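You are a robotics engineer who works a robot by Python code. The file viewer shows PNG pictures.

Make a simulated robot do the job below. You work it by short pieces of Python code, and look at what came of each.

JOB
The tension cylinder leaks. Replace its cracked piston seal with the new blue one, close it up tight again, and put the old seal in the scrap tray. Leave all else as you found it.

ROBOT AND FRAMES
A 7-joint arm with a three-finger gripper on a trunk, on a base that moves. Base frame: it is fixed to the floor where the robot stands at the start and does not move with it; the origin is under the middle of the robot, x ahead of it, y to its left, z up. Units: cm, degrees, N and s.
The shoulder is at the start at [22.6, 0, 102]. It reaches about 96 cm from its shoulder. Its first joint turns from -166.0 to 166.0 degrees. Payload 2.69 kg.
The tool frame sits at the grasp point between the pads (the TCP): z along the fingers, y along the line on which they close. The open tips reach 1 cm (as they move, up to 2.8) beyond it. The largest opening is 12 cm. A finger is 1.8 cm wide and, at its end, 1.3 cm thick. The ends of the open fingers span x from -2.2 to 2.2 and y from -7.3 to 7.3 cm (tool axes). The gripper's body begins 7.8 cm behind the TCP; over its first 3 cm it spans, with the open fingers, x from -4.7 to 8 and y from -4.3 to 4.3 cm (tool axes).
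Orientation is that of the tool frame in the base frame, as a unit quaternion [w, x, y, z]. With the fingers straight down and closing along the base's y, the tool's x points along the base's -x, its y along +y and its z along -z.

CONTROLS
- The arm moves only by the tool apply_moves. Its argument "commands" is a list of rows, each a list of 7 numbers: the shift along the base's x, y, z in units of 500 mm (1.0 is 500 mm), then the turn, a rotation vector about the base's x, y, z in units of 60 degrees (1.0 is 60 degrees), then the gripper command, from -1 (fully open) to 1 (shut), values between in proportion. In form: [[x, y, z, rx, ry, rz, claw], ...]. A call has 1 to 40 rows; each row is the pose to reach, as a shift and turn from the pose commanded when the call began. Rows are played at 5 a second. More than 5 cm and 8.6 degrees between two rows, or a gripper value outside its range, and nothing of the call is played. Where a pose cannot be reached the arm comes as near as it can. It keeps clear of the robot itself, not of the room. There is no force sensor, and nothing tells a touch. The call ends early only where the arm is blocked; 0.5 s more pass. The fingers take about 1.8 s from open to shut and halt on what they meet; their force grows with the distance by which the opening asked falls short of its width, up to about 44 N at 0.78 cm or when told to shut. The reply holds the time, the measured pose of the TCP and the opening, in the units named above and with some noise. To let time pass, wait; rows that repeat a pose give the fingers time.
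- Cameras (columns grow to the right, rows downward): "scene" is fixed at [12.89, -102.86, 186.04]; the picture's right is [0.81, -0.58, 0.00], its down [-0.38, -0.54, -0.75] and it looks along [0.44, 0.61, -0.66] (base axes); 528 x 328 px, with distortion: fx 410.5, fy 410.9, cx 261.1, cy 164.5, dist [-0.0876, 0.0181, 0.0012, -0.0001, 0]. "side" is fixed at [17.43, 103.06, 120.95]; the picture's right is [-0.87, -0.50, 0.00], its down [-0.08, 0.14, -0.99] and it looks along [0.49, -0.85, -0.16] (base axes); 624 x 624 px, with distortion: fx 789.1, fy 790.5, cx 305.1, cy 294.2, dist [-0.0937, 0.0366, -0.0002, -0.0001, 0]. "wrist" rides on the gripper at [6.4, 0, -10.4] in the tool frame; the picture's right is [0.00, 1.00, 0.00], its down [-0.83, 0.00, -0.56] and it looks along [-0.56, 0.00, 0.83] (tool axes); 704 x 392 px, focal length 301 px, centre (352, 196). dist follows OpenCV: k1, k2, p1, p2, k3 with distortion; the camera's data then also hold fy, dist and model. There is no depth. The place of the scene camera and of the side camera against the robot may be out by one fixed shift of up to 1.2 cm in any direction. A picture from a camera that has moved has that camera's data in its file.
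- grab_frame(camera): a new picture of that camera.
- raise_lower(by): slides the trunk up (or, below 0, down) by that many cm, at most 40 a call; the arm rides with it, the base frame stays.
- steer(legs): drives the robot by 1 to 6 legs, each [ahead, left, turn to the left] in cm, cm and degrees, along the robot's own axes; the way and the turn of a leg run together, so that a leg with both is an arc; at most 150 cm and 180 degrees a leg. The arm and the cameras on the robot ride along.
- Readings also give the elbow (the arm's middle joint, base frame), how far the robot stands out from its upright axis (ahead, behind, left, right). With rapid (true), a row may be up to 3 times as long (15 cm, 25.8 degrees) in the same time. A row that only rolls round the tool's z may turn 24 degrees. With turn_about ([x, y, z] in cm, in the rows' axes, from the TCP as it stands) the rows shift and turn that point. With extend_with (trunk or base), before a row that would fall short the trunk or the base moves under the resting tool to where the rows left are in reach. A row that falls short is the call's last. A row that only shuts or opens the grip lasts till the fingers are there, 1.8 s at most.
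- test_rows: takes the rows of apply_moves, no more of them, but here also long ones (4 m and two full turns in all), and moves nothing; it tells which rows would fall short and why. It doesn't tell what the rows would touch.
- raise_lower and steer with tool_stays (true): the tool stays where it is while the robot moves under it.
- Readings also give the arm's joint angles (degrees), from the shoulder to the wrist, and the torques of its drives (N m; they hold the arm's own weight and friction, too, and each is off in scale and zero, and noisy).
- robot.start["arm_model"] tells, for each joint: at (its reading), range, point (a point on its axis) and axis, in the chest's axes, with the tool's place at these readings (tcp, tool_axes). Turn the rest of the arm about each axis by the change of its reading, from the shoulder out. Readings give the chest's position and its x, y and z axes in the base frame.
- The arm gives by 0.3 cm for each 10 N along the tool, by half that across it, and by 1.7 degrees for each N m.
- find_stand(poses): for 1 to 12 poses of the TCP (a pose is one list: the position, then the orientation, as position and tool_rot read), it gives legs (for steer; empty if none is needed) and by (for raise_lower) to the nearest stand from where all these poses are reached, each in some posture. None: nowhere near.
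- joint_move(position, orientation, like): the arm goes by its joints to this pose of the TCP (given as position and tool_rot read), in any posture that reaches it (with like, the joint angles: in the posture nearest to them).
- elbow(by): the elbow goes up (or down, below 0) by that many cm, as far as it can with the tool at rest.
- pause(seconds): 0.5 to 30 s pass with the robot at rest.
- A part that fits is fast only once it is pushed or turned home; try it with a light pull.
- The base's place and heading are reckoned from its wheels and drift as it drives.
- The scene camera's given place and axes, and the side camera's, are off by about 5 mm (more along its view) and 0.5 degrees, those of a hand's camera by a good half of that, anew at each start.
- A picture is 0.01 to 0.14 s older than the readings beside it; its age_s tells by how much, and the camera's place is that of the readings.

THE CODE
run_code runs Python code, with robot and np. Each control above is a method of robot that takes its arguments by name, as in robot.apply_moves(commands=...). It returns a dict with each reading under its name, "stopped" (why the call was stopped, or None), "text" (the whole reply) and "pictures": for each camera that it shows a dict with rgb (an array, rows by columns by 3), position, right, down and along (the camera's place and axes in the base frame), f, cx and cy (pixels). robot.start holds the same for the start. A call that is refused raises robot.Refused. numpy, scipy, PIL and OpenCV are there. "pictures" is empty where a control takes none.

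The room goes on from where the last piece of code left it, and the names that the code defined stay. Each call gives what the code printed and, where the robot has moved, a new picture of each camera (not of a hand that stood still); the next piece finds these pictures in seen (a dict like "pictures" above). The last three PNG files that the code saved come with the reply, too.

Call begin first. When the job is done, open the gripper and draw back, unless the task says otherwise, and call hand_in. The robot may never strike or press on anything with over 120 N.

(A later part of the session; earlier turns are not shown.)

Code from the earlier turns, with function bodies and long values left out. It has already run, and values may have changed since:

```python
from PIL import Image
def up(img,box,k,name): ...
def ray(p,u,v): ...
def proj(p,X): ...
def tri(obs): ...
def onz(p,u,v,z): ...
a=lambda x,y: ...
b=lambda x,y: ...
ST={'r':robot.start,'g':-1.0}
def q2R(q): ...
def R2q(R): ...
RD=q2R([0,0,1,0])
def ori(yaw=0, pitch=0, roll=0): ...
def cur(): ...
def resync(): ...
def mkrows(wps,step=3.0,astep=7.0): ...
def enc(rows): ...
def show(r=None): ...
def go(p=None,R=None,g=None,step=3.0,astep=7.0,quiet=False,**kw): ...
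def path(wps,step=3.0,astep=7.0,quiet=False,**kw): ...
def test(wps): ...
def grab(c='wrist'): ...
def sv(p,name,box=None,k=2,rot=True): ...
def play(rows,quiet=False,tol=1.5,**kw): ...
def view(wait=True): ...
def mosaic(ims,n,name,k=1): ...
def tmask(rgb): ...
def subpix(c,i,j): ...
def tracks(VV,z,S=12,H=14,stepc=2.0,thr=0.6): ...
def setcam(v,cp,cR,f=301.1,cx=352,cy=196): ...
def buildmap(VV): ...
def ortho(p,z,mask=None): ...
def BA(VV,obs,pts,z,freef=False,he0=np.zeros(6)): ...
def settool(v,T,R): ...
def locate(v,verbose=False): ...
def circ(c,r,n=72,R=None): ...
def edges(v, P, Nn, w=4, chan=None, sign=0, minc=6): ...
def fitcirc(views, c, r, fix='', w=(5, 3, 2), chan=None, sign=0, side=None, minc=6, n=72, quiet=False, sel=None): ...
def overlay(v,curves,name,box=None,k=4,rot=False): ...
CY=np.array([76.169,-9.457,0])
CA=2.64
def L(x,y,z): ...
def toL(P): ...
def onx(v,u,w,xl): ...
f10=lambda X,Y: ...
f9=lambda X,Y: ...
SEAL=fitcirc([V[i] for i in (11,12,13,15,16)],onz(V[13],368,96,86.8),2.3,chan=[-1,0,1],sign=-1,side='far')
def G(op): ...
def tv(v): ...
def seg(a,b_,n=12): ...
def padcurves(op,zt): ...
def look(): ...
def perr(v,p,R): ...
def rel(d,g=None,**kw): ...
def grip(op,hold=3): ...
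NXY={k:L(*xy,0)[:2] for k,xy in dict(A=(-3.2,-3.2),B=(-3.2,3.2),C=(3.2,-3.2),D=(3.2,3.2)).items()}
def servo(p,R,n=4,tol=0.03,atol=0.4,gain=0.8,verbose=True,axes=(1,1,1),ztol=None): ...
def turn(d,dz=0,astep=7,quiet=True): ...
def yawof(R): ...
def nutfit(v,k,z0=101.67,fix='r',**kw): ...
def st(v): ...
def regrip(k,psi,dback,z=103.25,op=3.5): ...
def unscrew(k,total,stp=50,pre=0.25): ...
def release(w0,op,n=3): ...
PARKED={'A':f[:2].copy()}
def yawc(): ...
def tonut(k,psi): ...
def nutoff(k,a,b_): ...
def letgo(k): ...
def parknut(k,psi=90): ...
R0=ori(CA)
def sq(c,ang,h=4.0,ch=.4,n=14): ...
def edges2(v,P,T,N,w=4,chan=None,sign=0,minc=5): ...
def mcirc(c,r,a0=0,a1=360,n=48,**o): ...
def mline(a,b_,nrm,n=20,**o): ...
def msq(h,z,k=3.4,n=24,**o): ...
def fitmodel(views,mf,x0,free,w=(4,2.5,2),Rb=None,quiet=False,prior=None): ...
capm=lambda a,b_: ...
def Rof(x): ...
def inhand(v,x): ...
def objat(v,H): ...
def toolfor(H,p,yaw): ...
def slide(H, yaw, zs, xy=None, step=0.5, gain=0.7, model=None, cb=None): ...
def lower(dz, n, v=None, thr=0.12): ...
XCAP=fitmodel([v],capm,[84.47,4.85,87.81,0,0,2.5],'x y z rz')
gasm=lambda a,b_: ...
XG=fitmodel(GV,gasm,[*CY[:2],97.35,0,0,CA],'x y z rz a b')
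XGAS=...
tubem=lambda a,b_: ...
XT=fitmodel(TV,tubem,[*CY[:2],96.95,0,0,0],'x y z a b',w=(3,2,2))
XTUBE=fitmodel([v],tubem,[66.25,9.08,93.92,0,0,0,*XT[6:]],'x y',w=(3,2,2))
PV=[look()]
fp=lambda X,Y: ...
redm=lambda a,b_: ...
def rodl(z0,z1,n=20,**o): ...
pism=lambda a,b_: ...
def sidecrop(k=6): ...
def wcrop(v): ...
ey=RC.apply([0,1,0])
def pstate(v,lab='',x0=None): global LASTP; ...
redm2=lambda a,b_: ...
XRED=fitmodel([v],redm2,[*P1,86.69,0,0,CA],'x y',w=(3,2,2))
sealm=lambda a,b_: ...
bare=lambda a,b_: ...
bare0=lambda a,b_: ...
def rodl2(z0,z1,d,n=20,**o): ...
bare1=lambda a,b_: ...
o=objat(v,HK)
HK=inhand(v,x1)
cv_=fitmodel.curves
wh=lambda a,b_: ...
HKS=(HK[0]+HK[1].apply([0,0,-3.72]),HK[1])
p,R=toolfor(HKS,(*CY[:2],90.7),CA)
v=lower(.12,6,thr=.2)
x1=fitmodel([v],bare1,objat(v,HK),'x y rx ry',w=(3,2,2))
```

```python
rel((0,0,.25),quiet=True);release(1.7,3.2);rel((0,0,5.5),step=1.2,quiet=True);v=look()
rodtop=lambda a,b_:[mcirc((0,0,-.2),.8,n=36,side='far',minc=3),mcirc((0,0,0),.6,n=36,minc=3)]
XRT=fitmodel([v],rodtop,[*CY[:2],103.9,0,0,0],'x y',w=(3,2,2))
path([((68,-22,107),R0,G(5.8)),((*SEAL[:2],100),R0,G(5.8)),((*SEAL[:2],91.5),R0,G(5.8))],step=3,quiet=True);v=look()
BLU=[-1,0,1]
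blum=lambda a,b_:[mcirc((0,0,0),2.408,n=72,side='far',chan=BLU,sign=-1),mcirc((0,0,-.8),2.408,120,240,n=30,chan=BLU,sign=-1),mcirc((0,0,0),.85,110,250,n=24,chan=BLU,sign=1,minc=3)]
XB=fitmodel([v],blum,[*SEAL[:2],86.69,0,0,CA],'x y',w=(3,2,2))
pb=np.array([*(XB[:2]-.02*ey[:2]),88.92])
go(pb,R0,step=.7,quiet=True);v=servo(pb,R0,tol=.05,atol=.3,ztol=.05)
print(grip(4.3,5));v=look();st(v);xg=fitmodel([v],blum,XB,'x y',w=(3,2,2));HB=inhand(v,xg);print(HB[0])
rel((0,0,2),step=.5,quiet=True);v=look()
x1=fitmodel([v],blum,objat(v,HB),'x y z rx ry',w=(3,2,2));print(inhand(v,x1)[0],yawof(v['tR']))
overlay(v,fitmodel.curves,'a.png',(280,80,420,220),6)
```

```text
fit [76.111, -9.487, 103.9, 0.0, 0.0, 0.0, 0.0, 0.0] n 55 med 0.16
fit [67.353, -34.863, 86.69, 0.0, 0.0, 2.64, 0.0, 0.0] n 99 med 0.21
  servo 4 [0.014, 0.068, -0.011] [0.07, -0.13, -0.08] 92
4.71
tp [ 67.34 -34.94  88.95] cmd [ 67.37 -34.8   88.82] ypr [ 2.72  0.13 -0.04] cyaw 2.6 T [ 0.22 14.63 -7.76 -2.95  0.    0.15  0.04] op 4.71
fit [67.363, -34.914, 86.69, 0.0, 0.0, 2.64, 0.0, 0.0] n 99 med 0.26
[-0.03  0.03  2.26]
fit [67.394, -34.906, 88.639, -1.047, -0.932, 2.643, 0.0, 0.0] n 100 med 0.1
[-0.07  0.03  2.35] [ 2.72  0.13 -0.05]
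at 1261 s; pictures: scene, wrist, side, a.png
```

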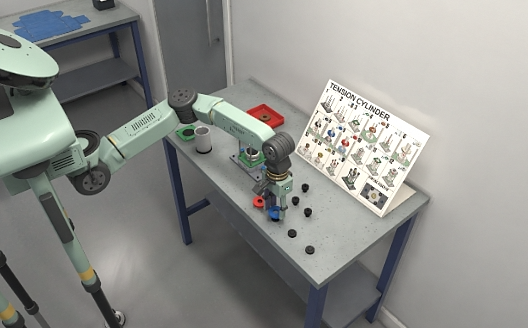

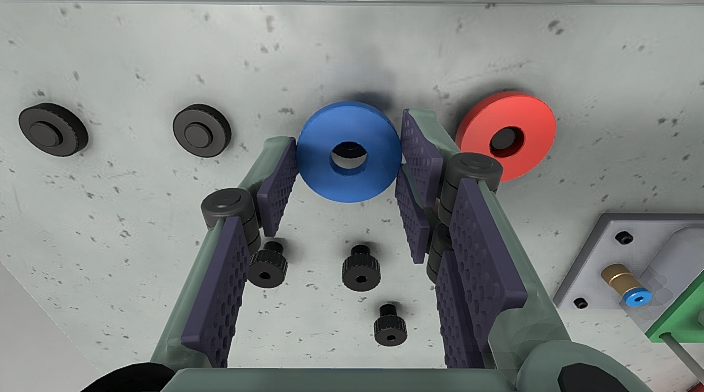

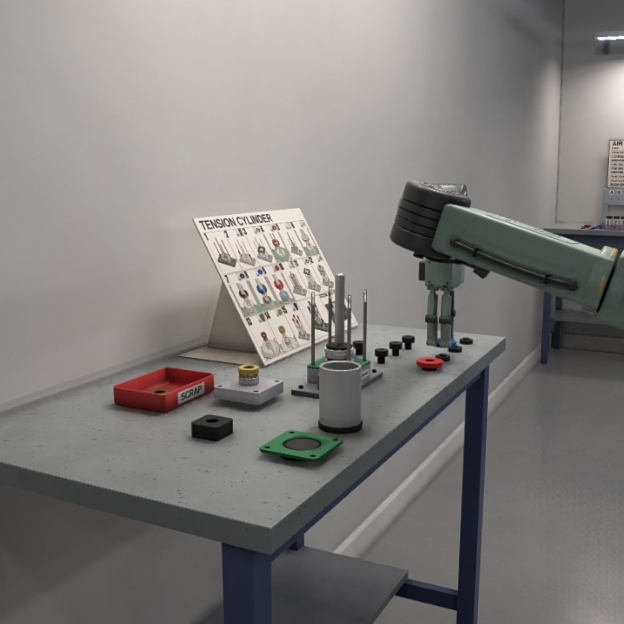

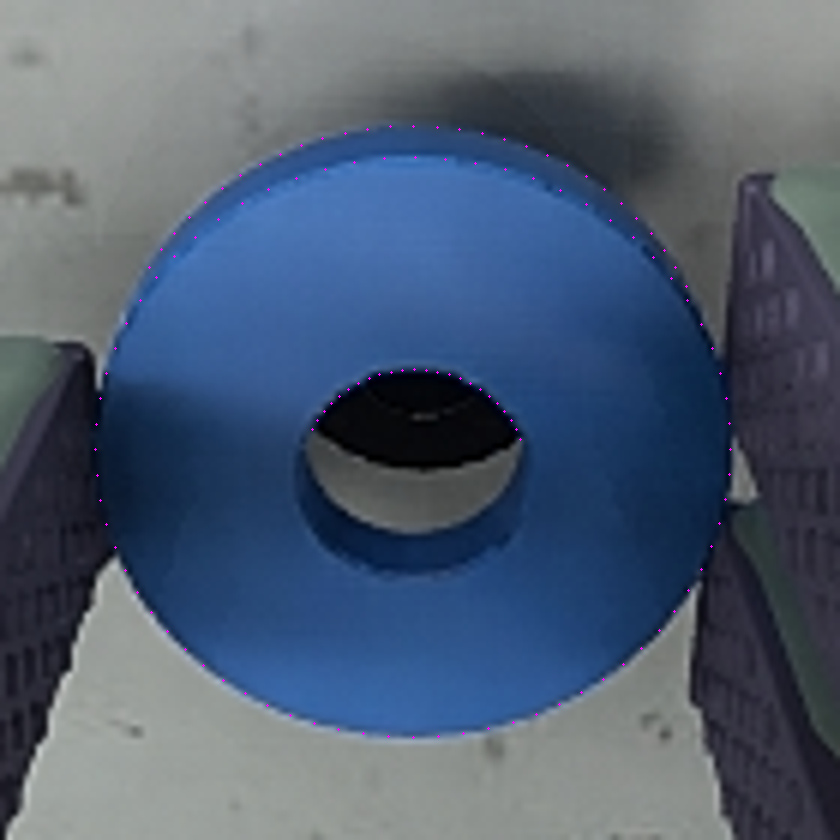

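```python
HB=(inhand(v,x1)[0],RD.inv());RXY=np.array([76.13,-9.48])
p,R=toolfor(HB,(*RXY,105.2),CA)
path([((*ST['p'][:2],100),R,ST['g']),((70,-22,108.5),R,ST['g']),(p+[0,0,1],R,ST['g']),(p,R,ST['g'],.5)],step=2.5)
v=servo(p,R,tol=.04,atol=.3,ztol=.1,n=6)
x1=fitmodel([v],blum,objat(v,HB),'x y z rx ry',w=(3,2,2));print(inhand(v,x1)[0])
i1=overlay(v,[],None,(290,90,410,220),5)
v=slide(HB,CA,[104.7,104.3,103.9,103.3],xy=RXY,step=.25)
x1=fitmodel([v],blum,objat(v,HB),'x y z rx ry',w=(3,2,2));print(inhand(v,x1)[0])
mosaic([i1,overlay(v,[],None,(290,90,410,220),5)],2,'a.png')
```

```text
t 1265.5 p [ 76.1   -9.61 107.63] err [ 0.04 -0.09  0.08] ypr [ 2.75  0.01 -0.34] open 4.71 J [-32.4, 115.0, 77.4, 76.2, 67.5, 106.9, 127.3] T [0.28, 13.75, -6.83, -4.33, 0.0, 0.0, 0.06] elb [51.67, 14.44, 119.47] stop None
  servo 1 [0.034, -0.017, -0.011] [0.21, -0.07, -0.05] 386
fit [76.1, -9.474, 105.18, -1.283, -1.544, 2.691, 0.0, 0.0] n 100 med 0.12
[-0.07  0.03  2.38]
z 104.70 obj [-0.049, -0.002, 0.0] [-0.22, 0.06, 0.05] lag [-0.09, -0.08, 0.11] T [ 0.68 14.21 -7.3  -3.72 -0.01  0.16  0.04] 4.71
z 104.30 obj [-0.0, -0.037, -0.018] [-0.22, 0.06, 0.05] lag [-0.08, -0.12, 0.1] T [-0.26 13.97 -6.97 -3.71 -0.05  0.13  0.05] 4.71
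z 103.90 obj [-0.001, 0.044, 0.039] [-0.21, 0.08, 0.05] lag [-0.08, -0.07, 0.13] T [ 0.21 14.48 -7.07 -3.48 -0.04  0.13  0.07] 4.71
z 103.30 obj [-0.03, 0.022, 0.009] [-0.21, 0.07, 0.04] lag [-0.11, -0.06, 0.14] T [ 0.23 14.21 -6.6  -4.24 -0.04  0.11  0.15] 4.71
fit [76.103, -9.458, 103.268, -1.484, -2.065, 2.683, 0.0, 0.0] n 100 med 0.12
[-0.07  0.03  2.39]
at 1273 s; pictures: scene, wrist, side, a.png
```

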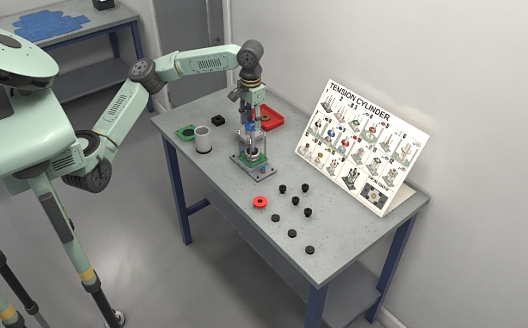

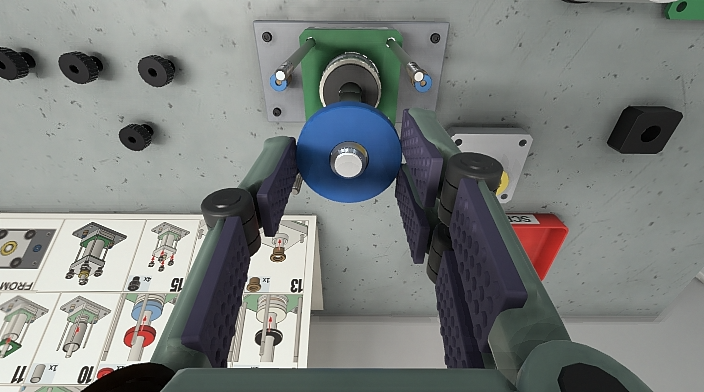

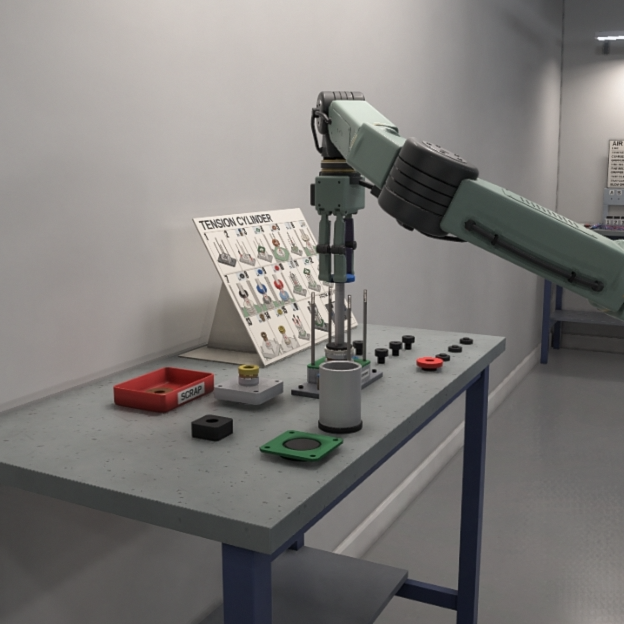

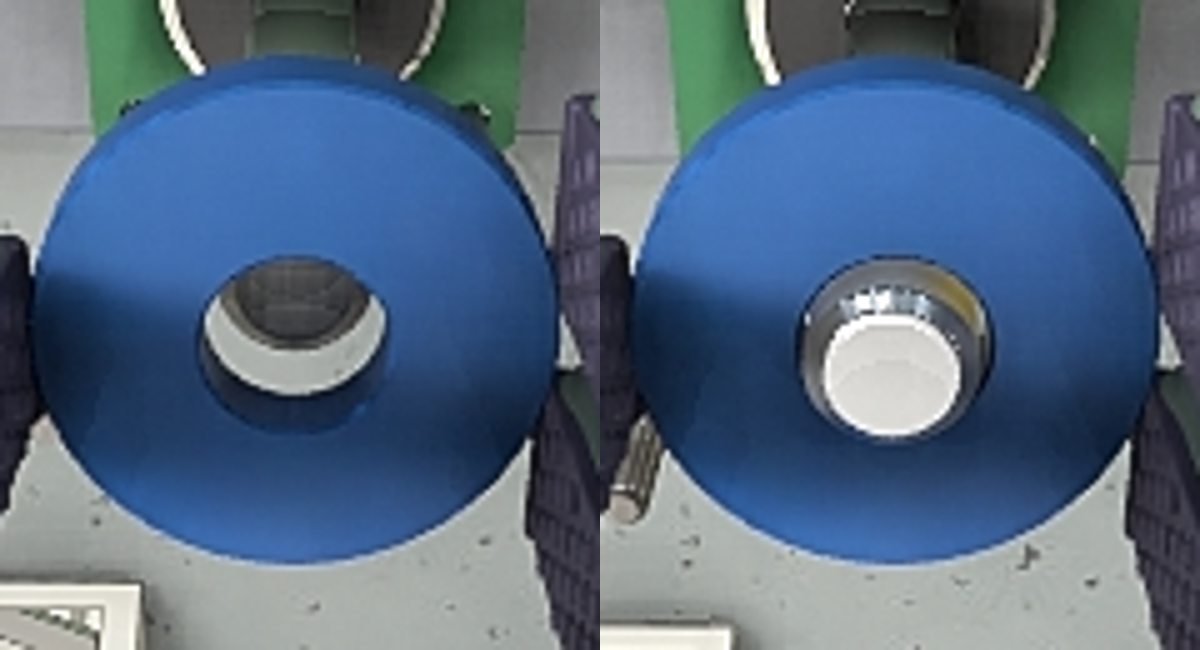

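```python
v=slide(HB,CA,[101.5,99,96.5,94.5,93.75],xy=RXY+[.02,.01],step=.7)
x1=fitmodel([v],blum,objat(v,HB),'x y z rx ry',w=(3,2,2));print(inhand(v,x1)[0],v['tp'])
release(4.85,5.7);v=look()
x1=fitmodel([v],blum,[*CY[:2],92.96,0,0,CA],'x y z',w=(3,2,2))
overlay(v,fitmodel.curves,'a.png',(270,60,430,230),6)
sv(grab('side'),'b.png',(305,300,375,380),10,False)
```

```text
z 101.50 obj [-0.035, -0.021, -0.061] [-0.21, 0.07, 0.05] lag [-0.12, -0.08, 0.09] T [ 0.24 14.11 -7.22 -3.55 -0.05  0.13  0.07] 4.71
z 99.00 obj [0.087, -0.014, 0.131] [-0.21, 0.07, 0.05] lag [-0.03, -0.09, 0.22] T [-0.16 14.15 -7.77 -3.9  -0.02  0.09 -0.03] 4.71
z 96.50 obj [-0.014, 0.02, -0.049] [-0.22, 0.07, 0.05] lag [-0.07, -0.06, 0.17] T [ 0.   14.18 -7.44 -3.23  0.    0.02  0.06] 4.71
z 94.50 obj [0.102, 0.011, -0.034] [-0.21, 0.07, 0.05] lag [0.04, -0.06, 0.13] T [ 0.47 14.   -7.69 -3.26 -0.05  0.11  0.07] 4.71
z 93.75 obj [-0.043, -0.033, -0.016] [-0.21, 0.07, 0.05] lag [-0.04, -0.1, 0.12] T [-0.01 14.24 -8.27 -2.99  0.04  0.12  0.03] 4.71
fit [76.108, -9.499, 93.673, -1.516, -3.094, 2.691, 0.0, 0.0] n 89 med 0.17
[-0.07  0.04  2.41] [76.04 -9.53 96.09]
fit [76.094, -9.458, 92.795, 0.0, 0.0, 2.64, 0.0, 0.0] n 89 med 0.22
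at 1282 s; pictures: scene, wrist, side, a.png, b.png
```

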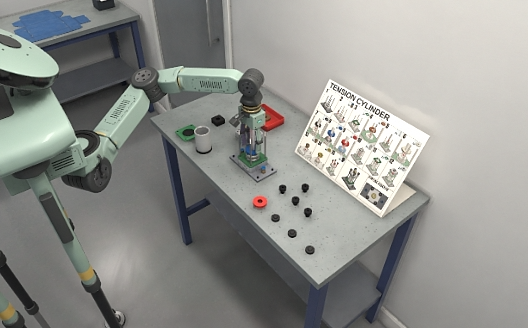

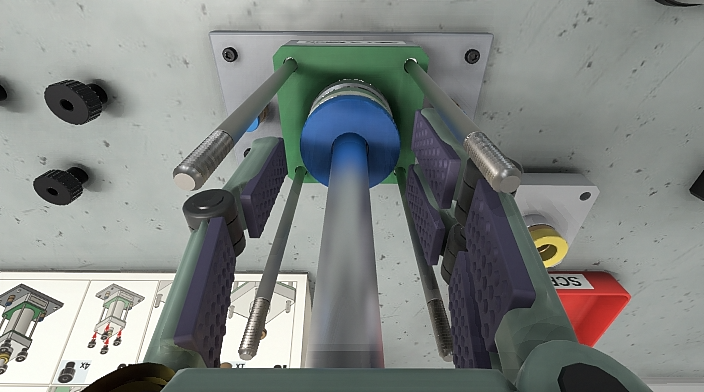

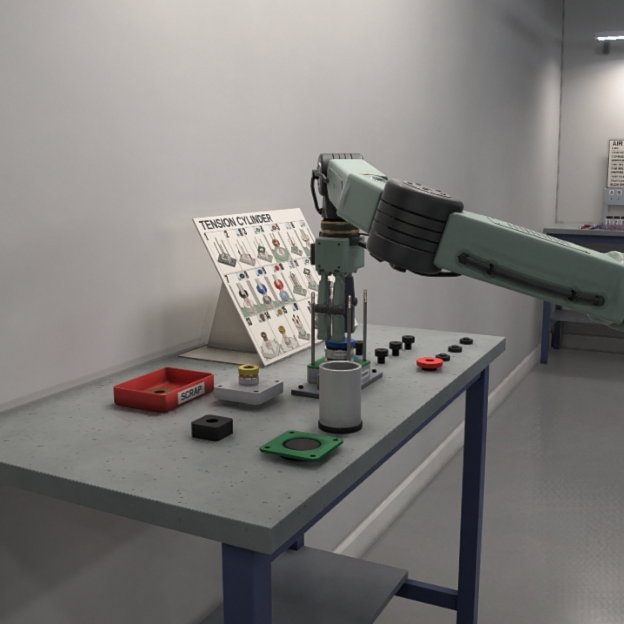

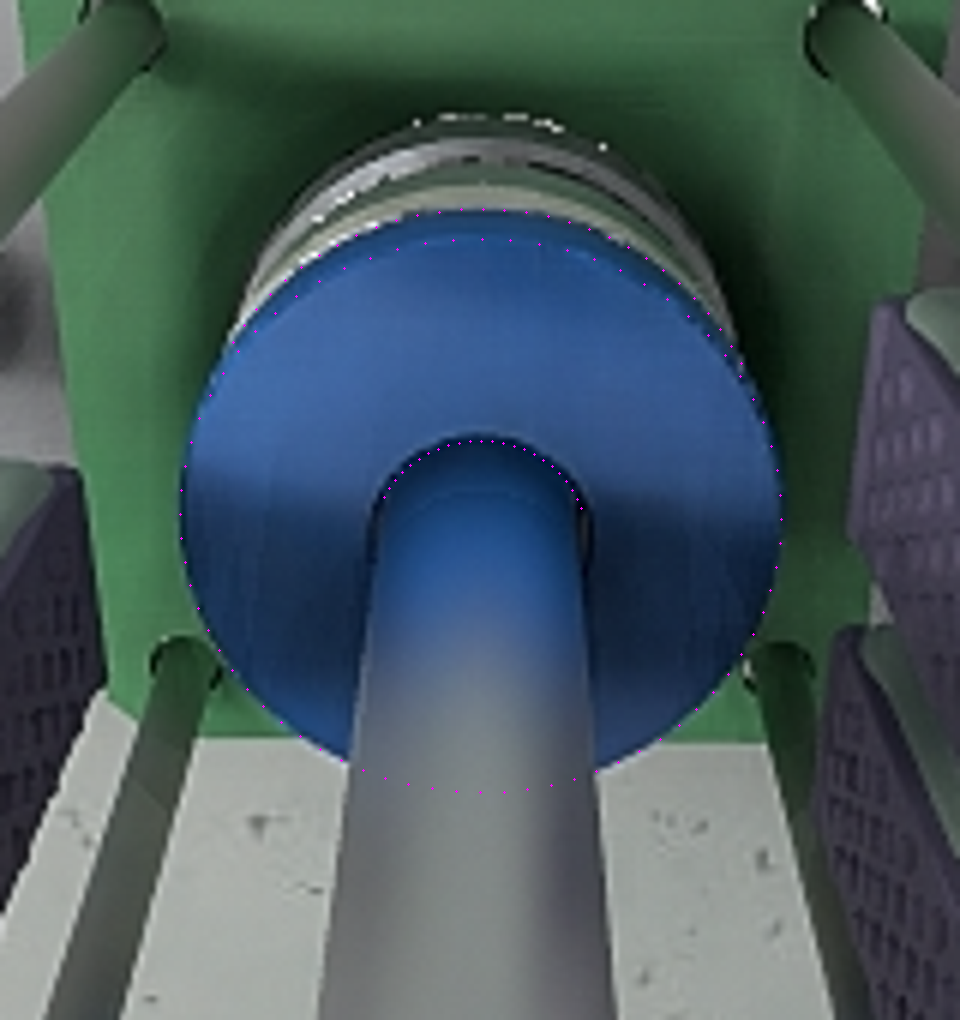

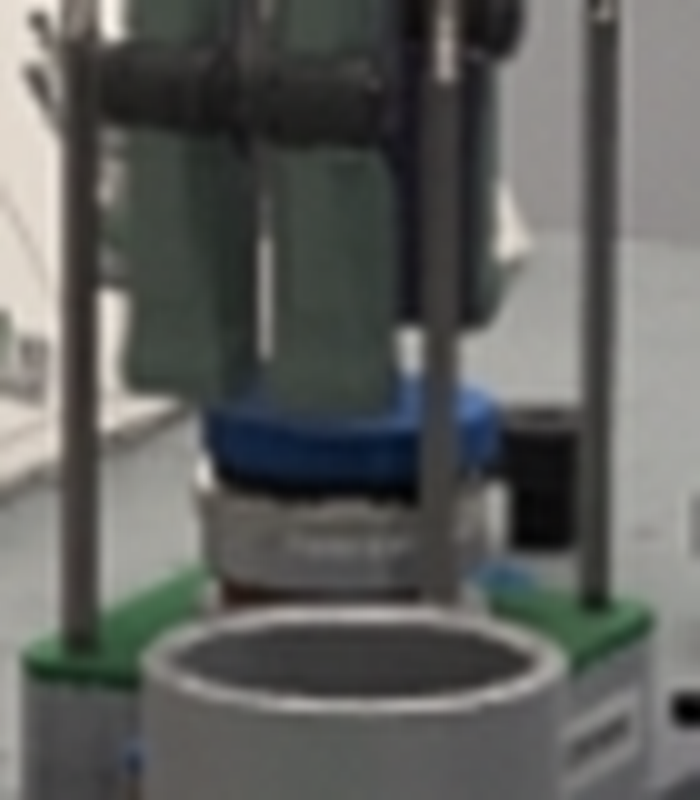

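```python
import inspect
print(XRED,XTUBE,XGAS,XCAP,XT,XG,NXY,PARKED)
go((76.08,-9.44,100),R0,step=1.0,quiet=True)
go((76.08,-9.44,109),R0,step=2.0)
v=look();sv(v,'a.png')
```

```text
[ 67.   -26.92  86.69   0.     0.     2.64   0.     0.  ] [66.33  9.1  93.92  0.    0.    0.   -0.03  0.11] [65.84 20.55 86.3  -0.03  0.37  2.26  0.   -0.02] [84.47  4.83 87.8   0.    0.    2.51  0.    0.  ] [76.16 -9.49 96.97  0.    0.    0.   -0.03  0.11] [76.16 -9.51 97.35  0.    0.    2.46  0.   -0.02] {'A': array([ 73.12, -12.8 ]), 'B': array([72.83, -6.41]), 'C': array([ 79.51, -12.51]), 'D': array([79.22, -6.11])} {'A': array([ 76.4 , -26.89]), 'B': array([ 76.48, -33.67]), 'C': array([ 82.94, -30.92]), 'D': array([ 76.47, -39.91])}
t 1285.3 p [ 76.12  -9.6  109.01] err [ 0.04 -0.16  0.01] ypr [ 2.63  0.12 -0.23] open 5.67 J [-31.7, 115.6, 76.3, 74.3, 67.6, 108.7, 127.8] T [0.25, 14.72, -6.88, -3.61, -0.01, 0.16, 0.12] elb [51.69, 14.15, 119.87] stop None
at 1286 s; pictures: scene, wrist, side, a.png
```

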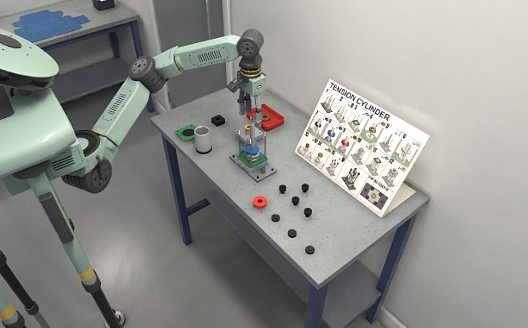

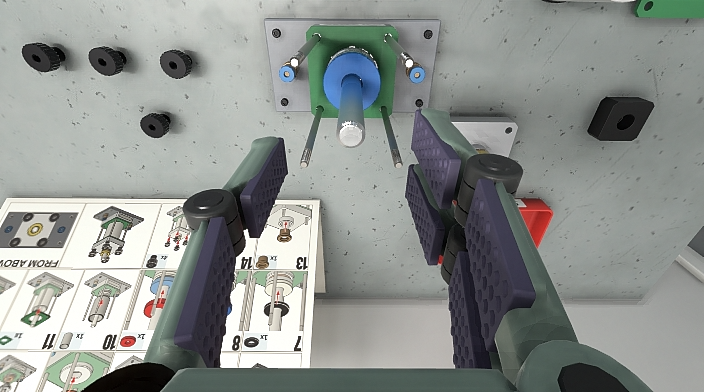

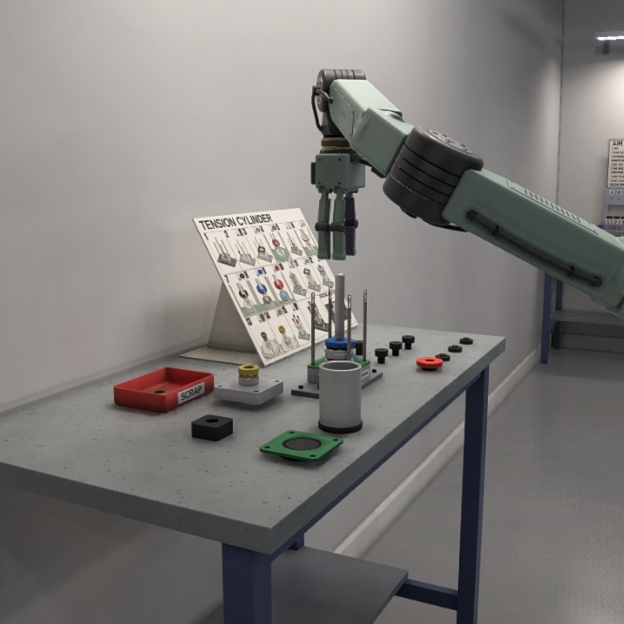

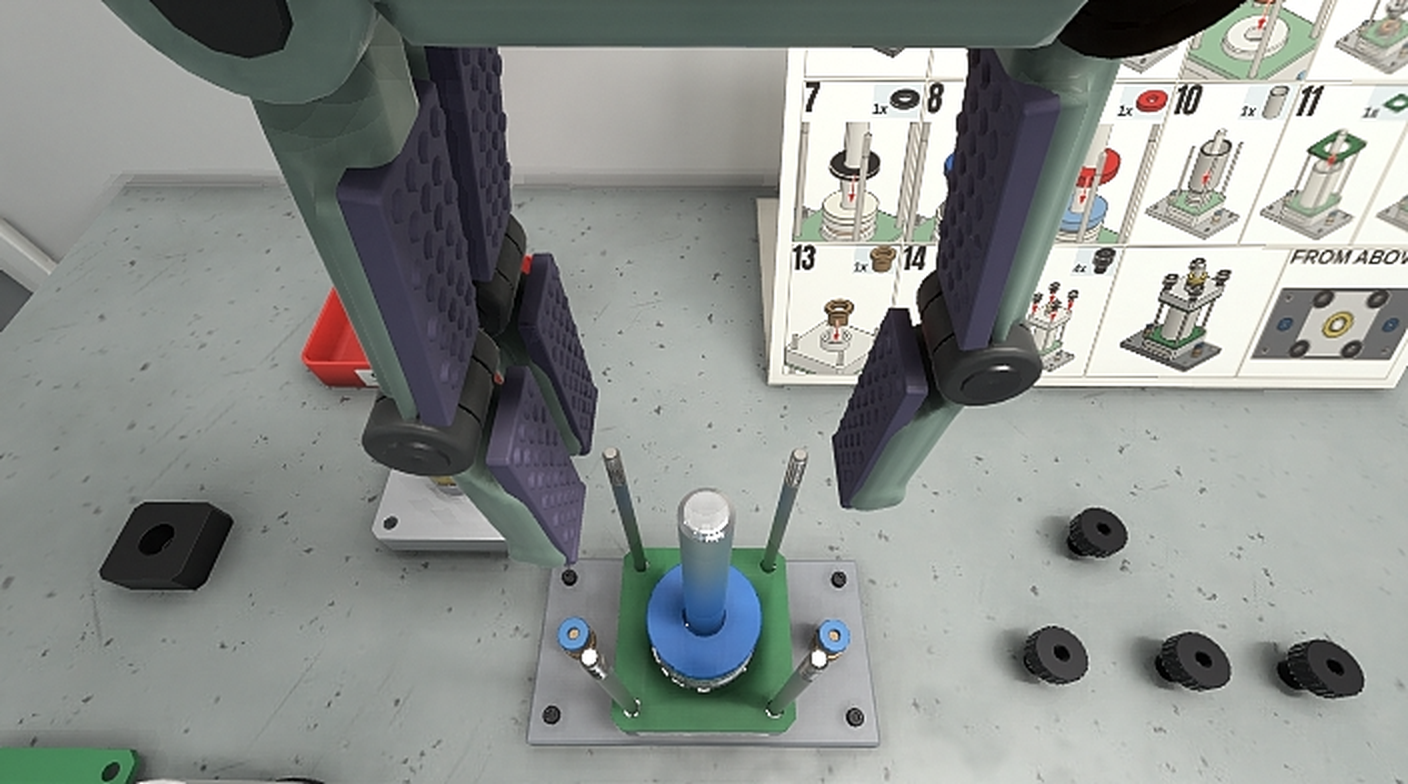

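```python
wps=[((66,-9.9,109),R0,-1),((64,-9.9,103),ori(CA,45),-1),((67,-9.9,93),ori(CA,45),-1)]
print(test(wps))
path(wps,step=2.5)
v=look();st(v);VS=v
x=fitmodel([v],blum,[76.1,-9.47,92.9,0,0,0],'x y z')
uv=proj(v,np.array([[76.13,-9.48,92]]))[0];print(uv)
box=(int(uv[0]-80),int(uv[1]-70),int(uv[0]+80),int(uv[1]+70))
a=overlay(v,[],None,box,5,True);b=overlay(PV[0],[],None,box,5,True)
Image.fromarray(np.hstack([a,b])).save('a.png')
```

```text
every row is in reach
{'stopped': None, 'text': 'every row is in reach', 'every row is in reach': '', 'pictures': {}}
t 1289.6 p [66.91 -9.96 93.11] err [-0.09 -0.06  0.11] ypr [  2.61 -44.66  -0.33] open 12.03 J [-52.2, 106.0, 82.6, 141.4, 119.2, 85.4, 83.1] T [-0.02, 8.41, -6.65, -3.54, 0.91, 0.14, 0.16] elb [46.38, 24.98, 113.64] stop None
tp [67.   -9.95 93.06] cmd [67.  -9.9 93. ] ypr [  2.79 -44.68  -0.38] cyaw 2.6 T [-0.11  9.11 -6.51 -3.61  0.91  0.23  0.09] op 12.03
fit [76.422, -9.444, 92.845, 0.0, 0.0, 0.0, 0.0, 0.0] n 85 med 0.07
[349.58 200.92]
at 1290 s; pictures: scene, wrist, side, a.png
```

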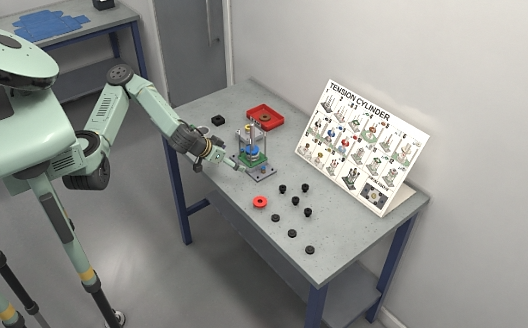

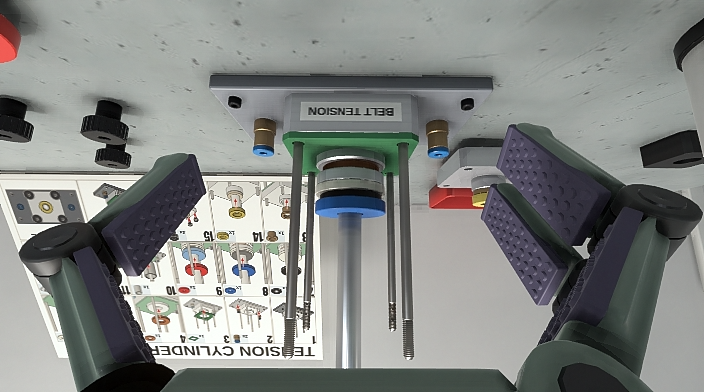

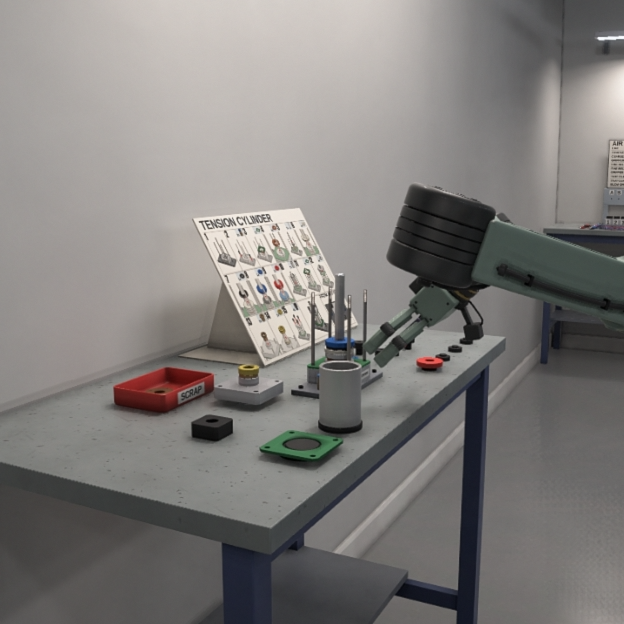

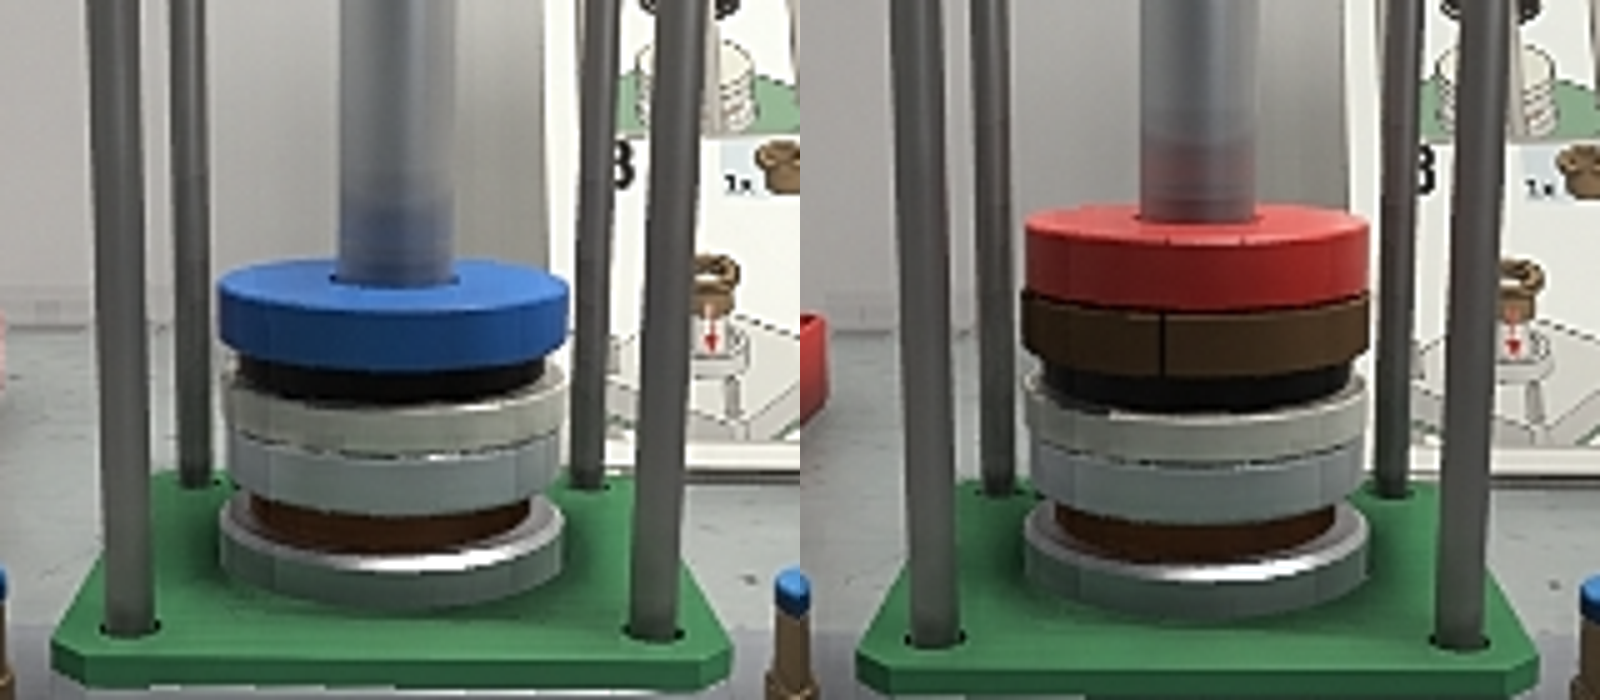

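```python
path([((62,-10,99),ori(CA,45),-1),((64,-20,100),R0,G(5.8)),((XRED[0],XRED[1],93),R0,G(5.8))],step=2.5)
v=look();x=fitmodel([v],redm2,XRED,'x y z')
overlay(v,fitmodel.curves,'a.png',(252,40,452,220),4,True)
```

```text
t 1293.7 p [ 66.92 -26.92  93.18] err [-0.08 -0.    0.18] ypr [2.64 0.46 0.01] open 5.77 J [-17.9, 103.2, 82.8, 95.6, 75.7, 95.7, 98.2] T [-0.1, 13.45, -7.73, -2.62, 0.08, 0.05, 0.05] elb [57.03, 7.25, 112.31] stop None
fit [66.941, -26.921, 86.788, 0.0, 0.0, 2.64, 0.0, 0.0] n 95 med 0.16
at 1294 s; pictures: scene, wrist, side, a.png
```

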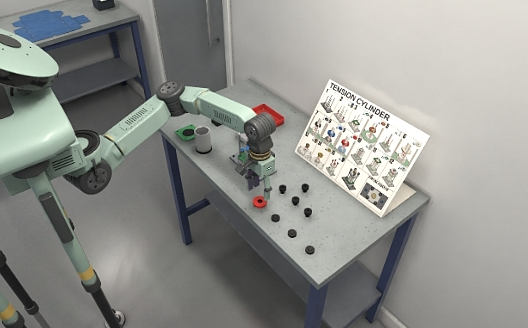

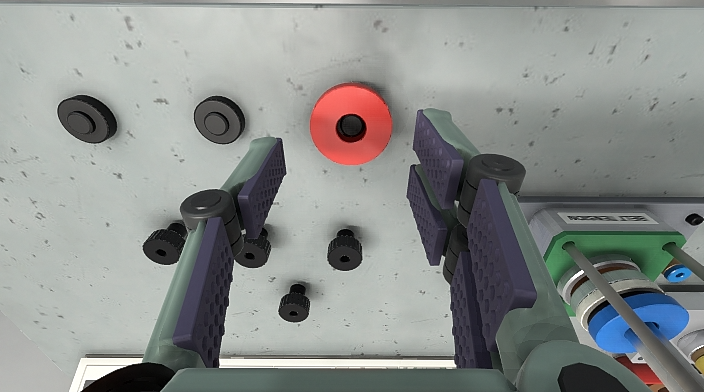

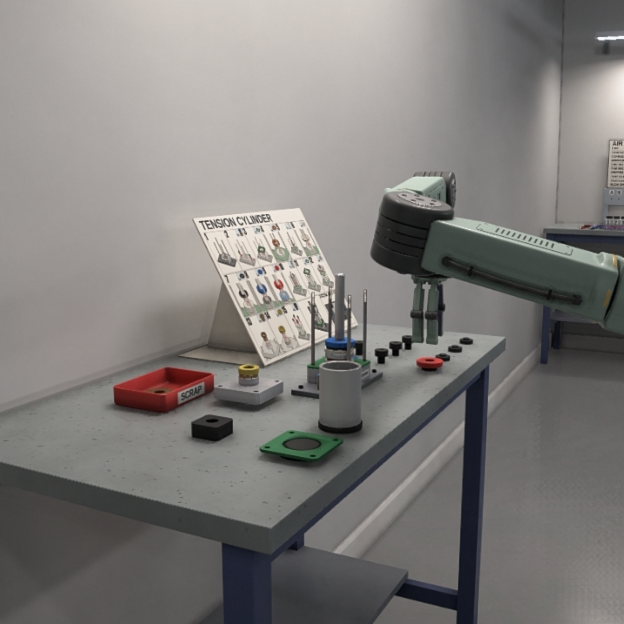

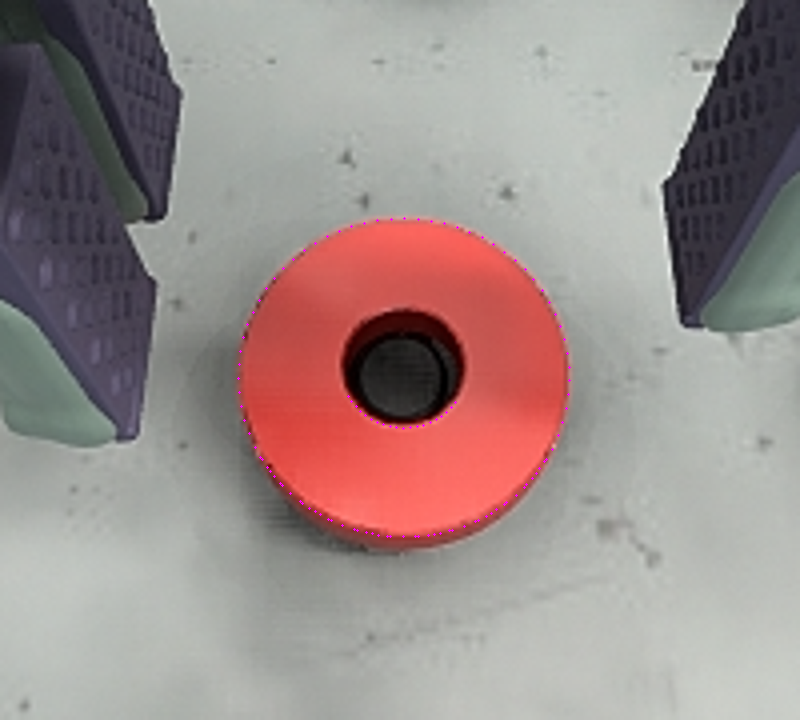

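```python
P=np.array([66.98,-26.92,88.95])
go((P[0],P[1],89.8),R0,step=1,quiet=True)
v=servo((P[0],P[1],89.8),R0,tol=.04,atol=.3,ztol=.2)
rel((0,0,P[2]-v['tp'][2]),step=.4,quiet=True)
v=servo(P,R0,tol=.05,atol=.3,ztol=.06)
x=fitmodel([v],redm2,XRED,'x y z')
print(grip(4.9,3),grip(3.9,5))
v=look();st(v);x=fitmodel([v],redm2,x,'x y z')
rel((0,0,1.5),step=.4,quiet=True)
v=look();st(v);x=fitmodel([v],redm2,x+[0,0,1.5,0,0,0,0,0],'x y z');x2=fitmodel([v],redm2,x,'x y z rx ry')
HR=inhand(v,x);print(HR[0])
overlay(v,fitmodel.curves,'a.png',(252,80,452,260),4,True)
```

```text
servo 4 [0.073, -0.015, -0.02] [0.17, -0.21, 0.01] 116
  servo 0 [0.026, 0.02, 0.036] [0.17, -0.23, 0.01] 93
fit [66.965, -26.919, 86.754, 0.0, 0.0, 2.64, 0.0, 0.0] n 95 med 0.19
4.86 4.61
tp [ 66.95 -26.94  88.92] cmd [ 66.98 -26.89  88.73] ypr [ 2.63  0.24 -0.17] cyaw 2.6 T [ 0.23 13.42 -8.54 -2.54  0.    0.16  0.12] op 4.61
fit [66.97, -26.913, 86.754, 0.0, 0.0, 2.64, 0.0, 0.0] n 95 med 0.21
tp [ 66.84 -26.96  90.35] cmd [ 66.98 -26.89  90.23] ypr [ 2.63  0.23 -0.16] cyaw 2.6 T [-0.06 13.19 -8.12 -2.49 -0.01  0.05  0.06] op 4.61
fit [66.861, -26.942, 88.178, 0.0, 0.0, 2.64, 0.0, 0.0] n 95 med 0.19
fit [66.878, -26.943, 88.138, 0.307, -0.576, 2.64, 0.0, 0.0] n 95 med 0.15
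[-0.03  0.03  2.17]
at 1306 s; pictures: scene, wrist, side, a.png
```

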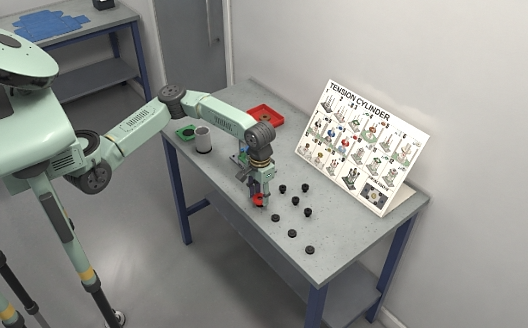

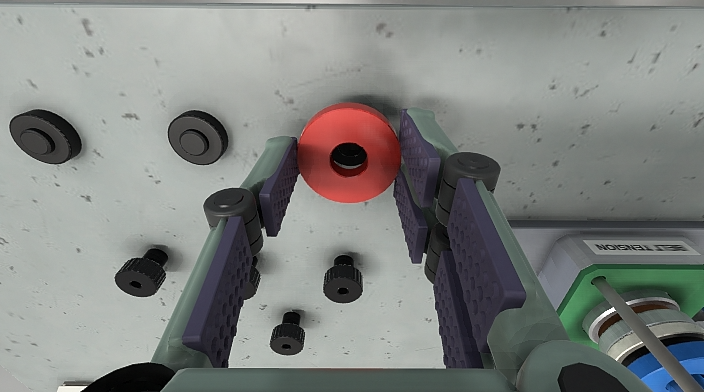

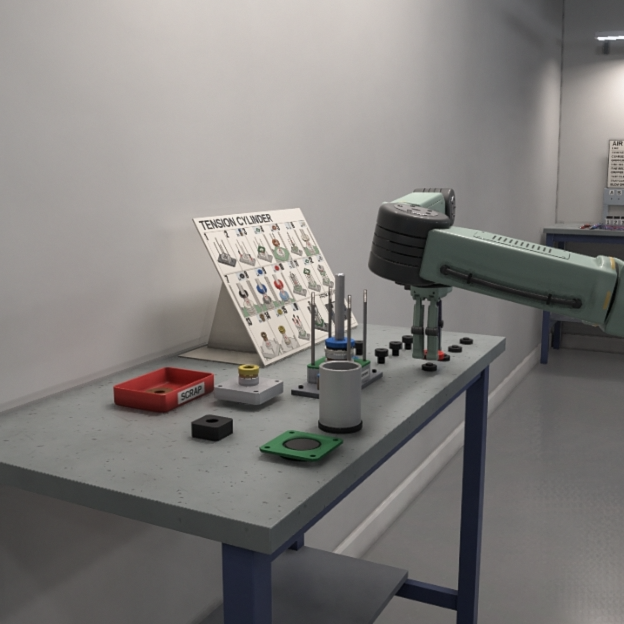

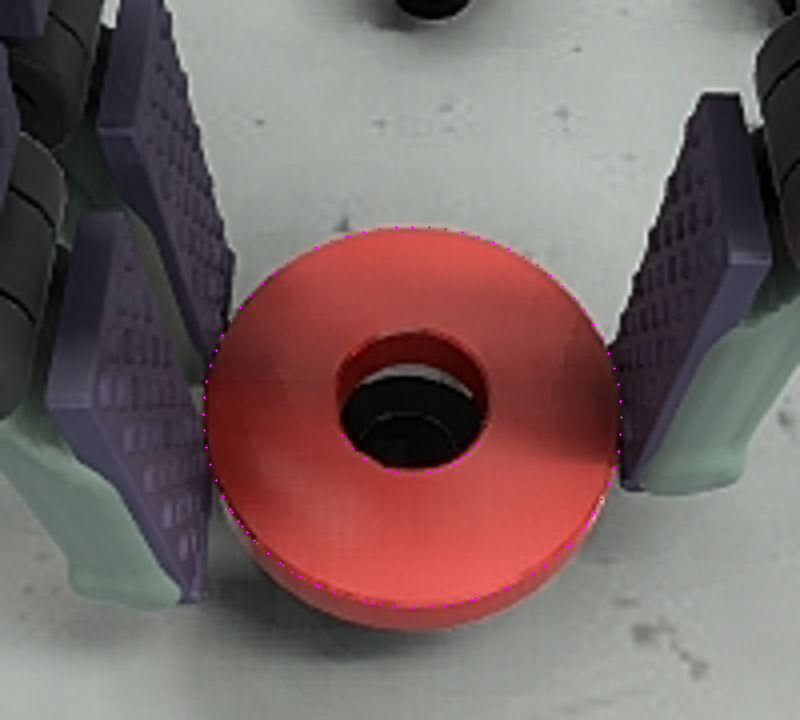

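```python
path([((66.98,-26.9,109),R0,ST['g']),((RXY[0],RXY[1],109),R0,ST['g']),((RXY[0],RXY[1],107.6),R0,ST['g'],.7)],step=2.5)
v=look();o=objat(v,HR);print(o.round(3));x=fitmodel([v],redm2,o,'x y z');x2=fitmodel([v],redm2,x,'x y z rx ry')
HR=inhand(v,x);print(HR[0])
v=slide(HR,CA,[105.2,105.0],xy=np.array(RXY))
o=objat(v,HR);x=fitmodel([v],redm2,o,'x y z')
overlay(v,fitmodel.curves+[circ(np.r_[RXY,103.9],.6,24)],'a.png',(252,80,452,260),4,True)
```

```text
t 1309.9 p [ 76.13  -9.55 107.73] err [ 0.   -0.07  0.13] ypr [ 2.75  0.23 -0.11] open 4.61 J [-31.0, 110.4, 71.9, 75.9, 73.0, 111.5, 125.9] T [0.63, 14.14, -6.91, -2.82, -0.01, 0.04, 0.06] elb [52.73, 14.36, 116.97] stop None
[ 76.1   -9.57 105.58   0.01  -0.     2.65   0.     0.  ]
fit [76.112, -9.577, 105.559, 0.014, -0.001, 2.647, 0.0, 0.0] n 95 med 0.18
fit [76.13, -9.577, 105.515, 0.42, -0.717, 2.647, 0.0, 0.0] n 96 med 0.12
[-0.04  0.02  2.19]
z 105.20 obj [-0.04, 0.043, 0.048] [0.02, 0.0, -0.0] lag [-0.08, -0.04, 0.19] T [ 0.1  14.2  -7.1  -2.85 -0.03  0.16  0.06] 4.61
z 105.00 obj [0.046, -0.014, -0.067] [0.02, -0.0, 0.0] lag [-0.03, -0.07, 0.13] T [ 0.73 13.76 -7.51 -3.04 -0.04  0.16  0.1 ] 4.61
fit [76.173, -9.496, 104.936, 0.017, -0.004, 2.641, 0.0, 0.0] n 95 med 0.16
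at 1313 s; pictures: scene, wrist, side, a.png
```

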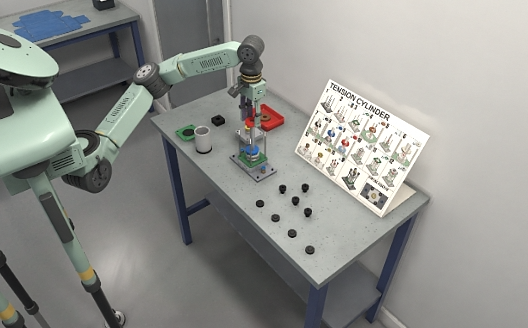

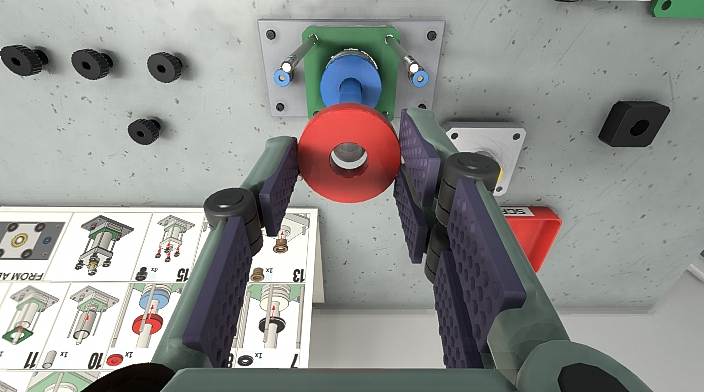

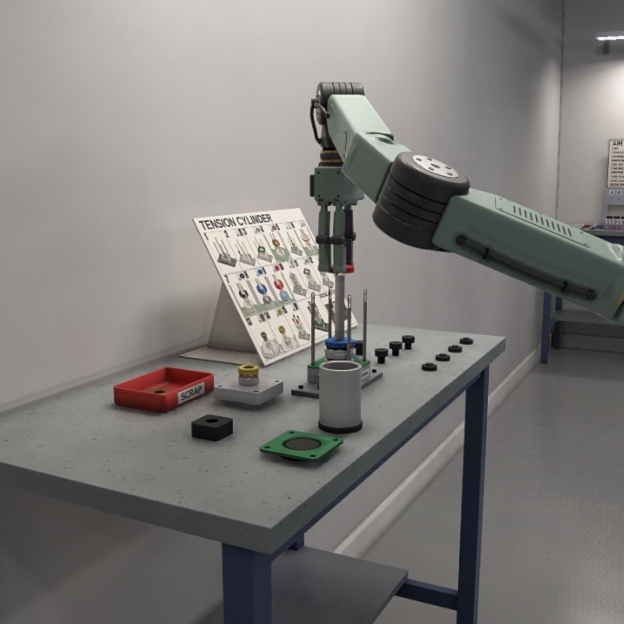

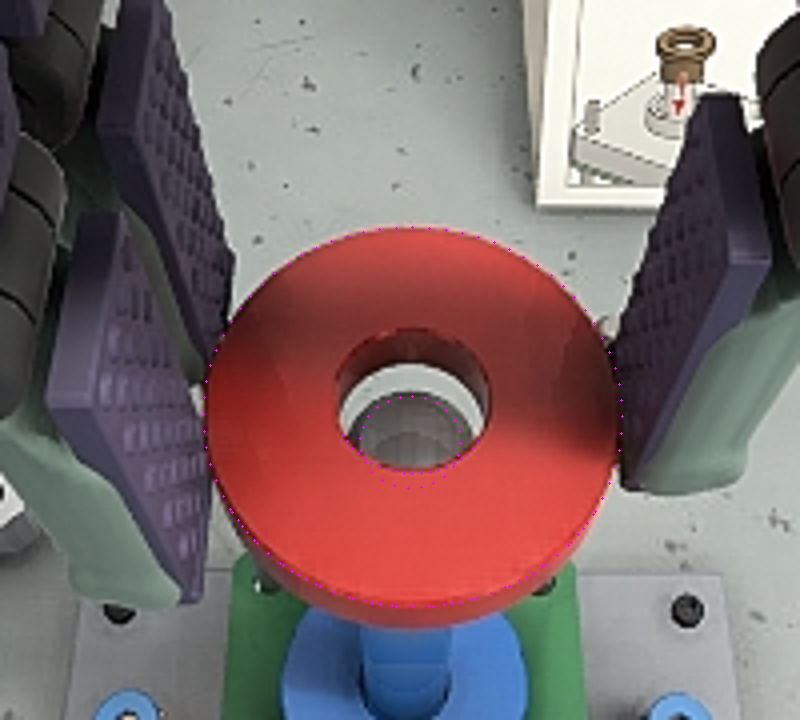

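```python
v=slide(HR,CA,[104.6,104.2,103.7,103,102,100.5,99,97.5,96,95,94.4],xy=np.array(RXY))
o=objat(v,HR);x=fitmodel([v],redm2,o,'x y z');print(o.round(3))
overlay(v,fitmodel.curves,'a.png',(252,60,452,260),4,True)
```

```text
z 104.60 obj [-0.01, 0.007, -0.003] [0.02, 0.01, 0.01] lag [-0.05, -0.06, 0.12] T [ 0.3  14.18 -7.29 -2.86  0.02  0.12  0.07] 4.61
z 104.20 obj [-0.009, 0.009, -0.018] [0.01, 0.01, 0.01] lag [-0.06, -0.05, 0.11] T [ 0.26 14.61 -7.15 -2.89  0.03  0.17  0.09] 4.61
z 103.70 obj [0.062, -0.071, -0.039] [0.01, 0.0, -0.0] lag [0.01, -0.13, 0.07] T [ 0.58 14.45 -6.89 -2.68  0.05  0.15 -0.02] 4.61
z 103.00 obj [-0.075, 0.013, 0.026] [0.01, -0.0, 0.0] lag [-0.08, -0.09, 0.09] T [ 0.64 15.01 -7.21 -2.27 -0.02  0.14  0.07] 4.61
z 102.00 obj [0.081, 0.013, 0.023] [0.02, 0.01, 0.0] lag [0.02, -0.08, 0.12] T [ 0.15 14.53 -7.29 -2.9   0.01  0.13  0.07] 4.61
z 100.50 obj [-0.098, 0.023, 0.008] [0.01, -0.01, 0.01] lag [-0.1, -0.06, 0.12] T [ 0.   14.2  -7.11 -2.68  0.    0.16  0.05] 4.61
z 99.00 obj [-0.008, -0.037, 0.056] [-0.02, -0.01, 0.01] lag [-0.08, -0.11, 0.18] T [ 0.47 13.72 -7.57 -2.69 -0.03  0.15  0.01] 4.61
z 97.50 obj [0.053, 0.028, -0.08] [0.02, -0.0, 0.01] lag [-0.03, -0.07, 0.1] T [ 0.29 14.63 -7.67 -2.67 -0.07  0.08  0.03] 4.61
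z 96.00 obj [-0.056, -0.053, 0.054] [0.02, 0.01, 0.0] lag [-0.1, -0.13, 0.15] T [ 0.31 14.01 -7.58 -2.77 -0.01  0.12  0.06] 4.61
z 95.00 obj [-0.012, 0.011, -0.019] [0.02, 0.01, 0.0] lag [-0.09, -0.1, 0.13] T [ 0.55 14.22 -7.83 -2.64 -0.06  0.04  0.07] 4.61
z 94.40 obj [-0.011, 0.001, 0.022] [0.01, 0.0, -0.0] lag [-0.1, -0.1, 0.16] T [ 0.38 14.56 -7.73 -2.62  0.    0.16  0.08] 4.61
fit [76.12, -9.468, 94.42, 0.013, 0.005, 2.64, 0.0, 0.0] n 85 med 0.23
[76.12 -9.48 94.42  0.01  0.01  2.64  0.    0.  ]
at 1328 s; pictures: scene, wrist, side, a.png
```

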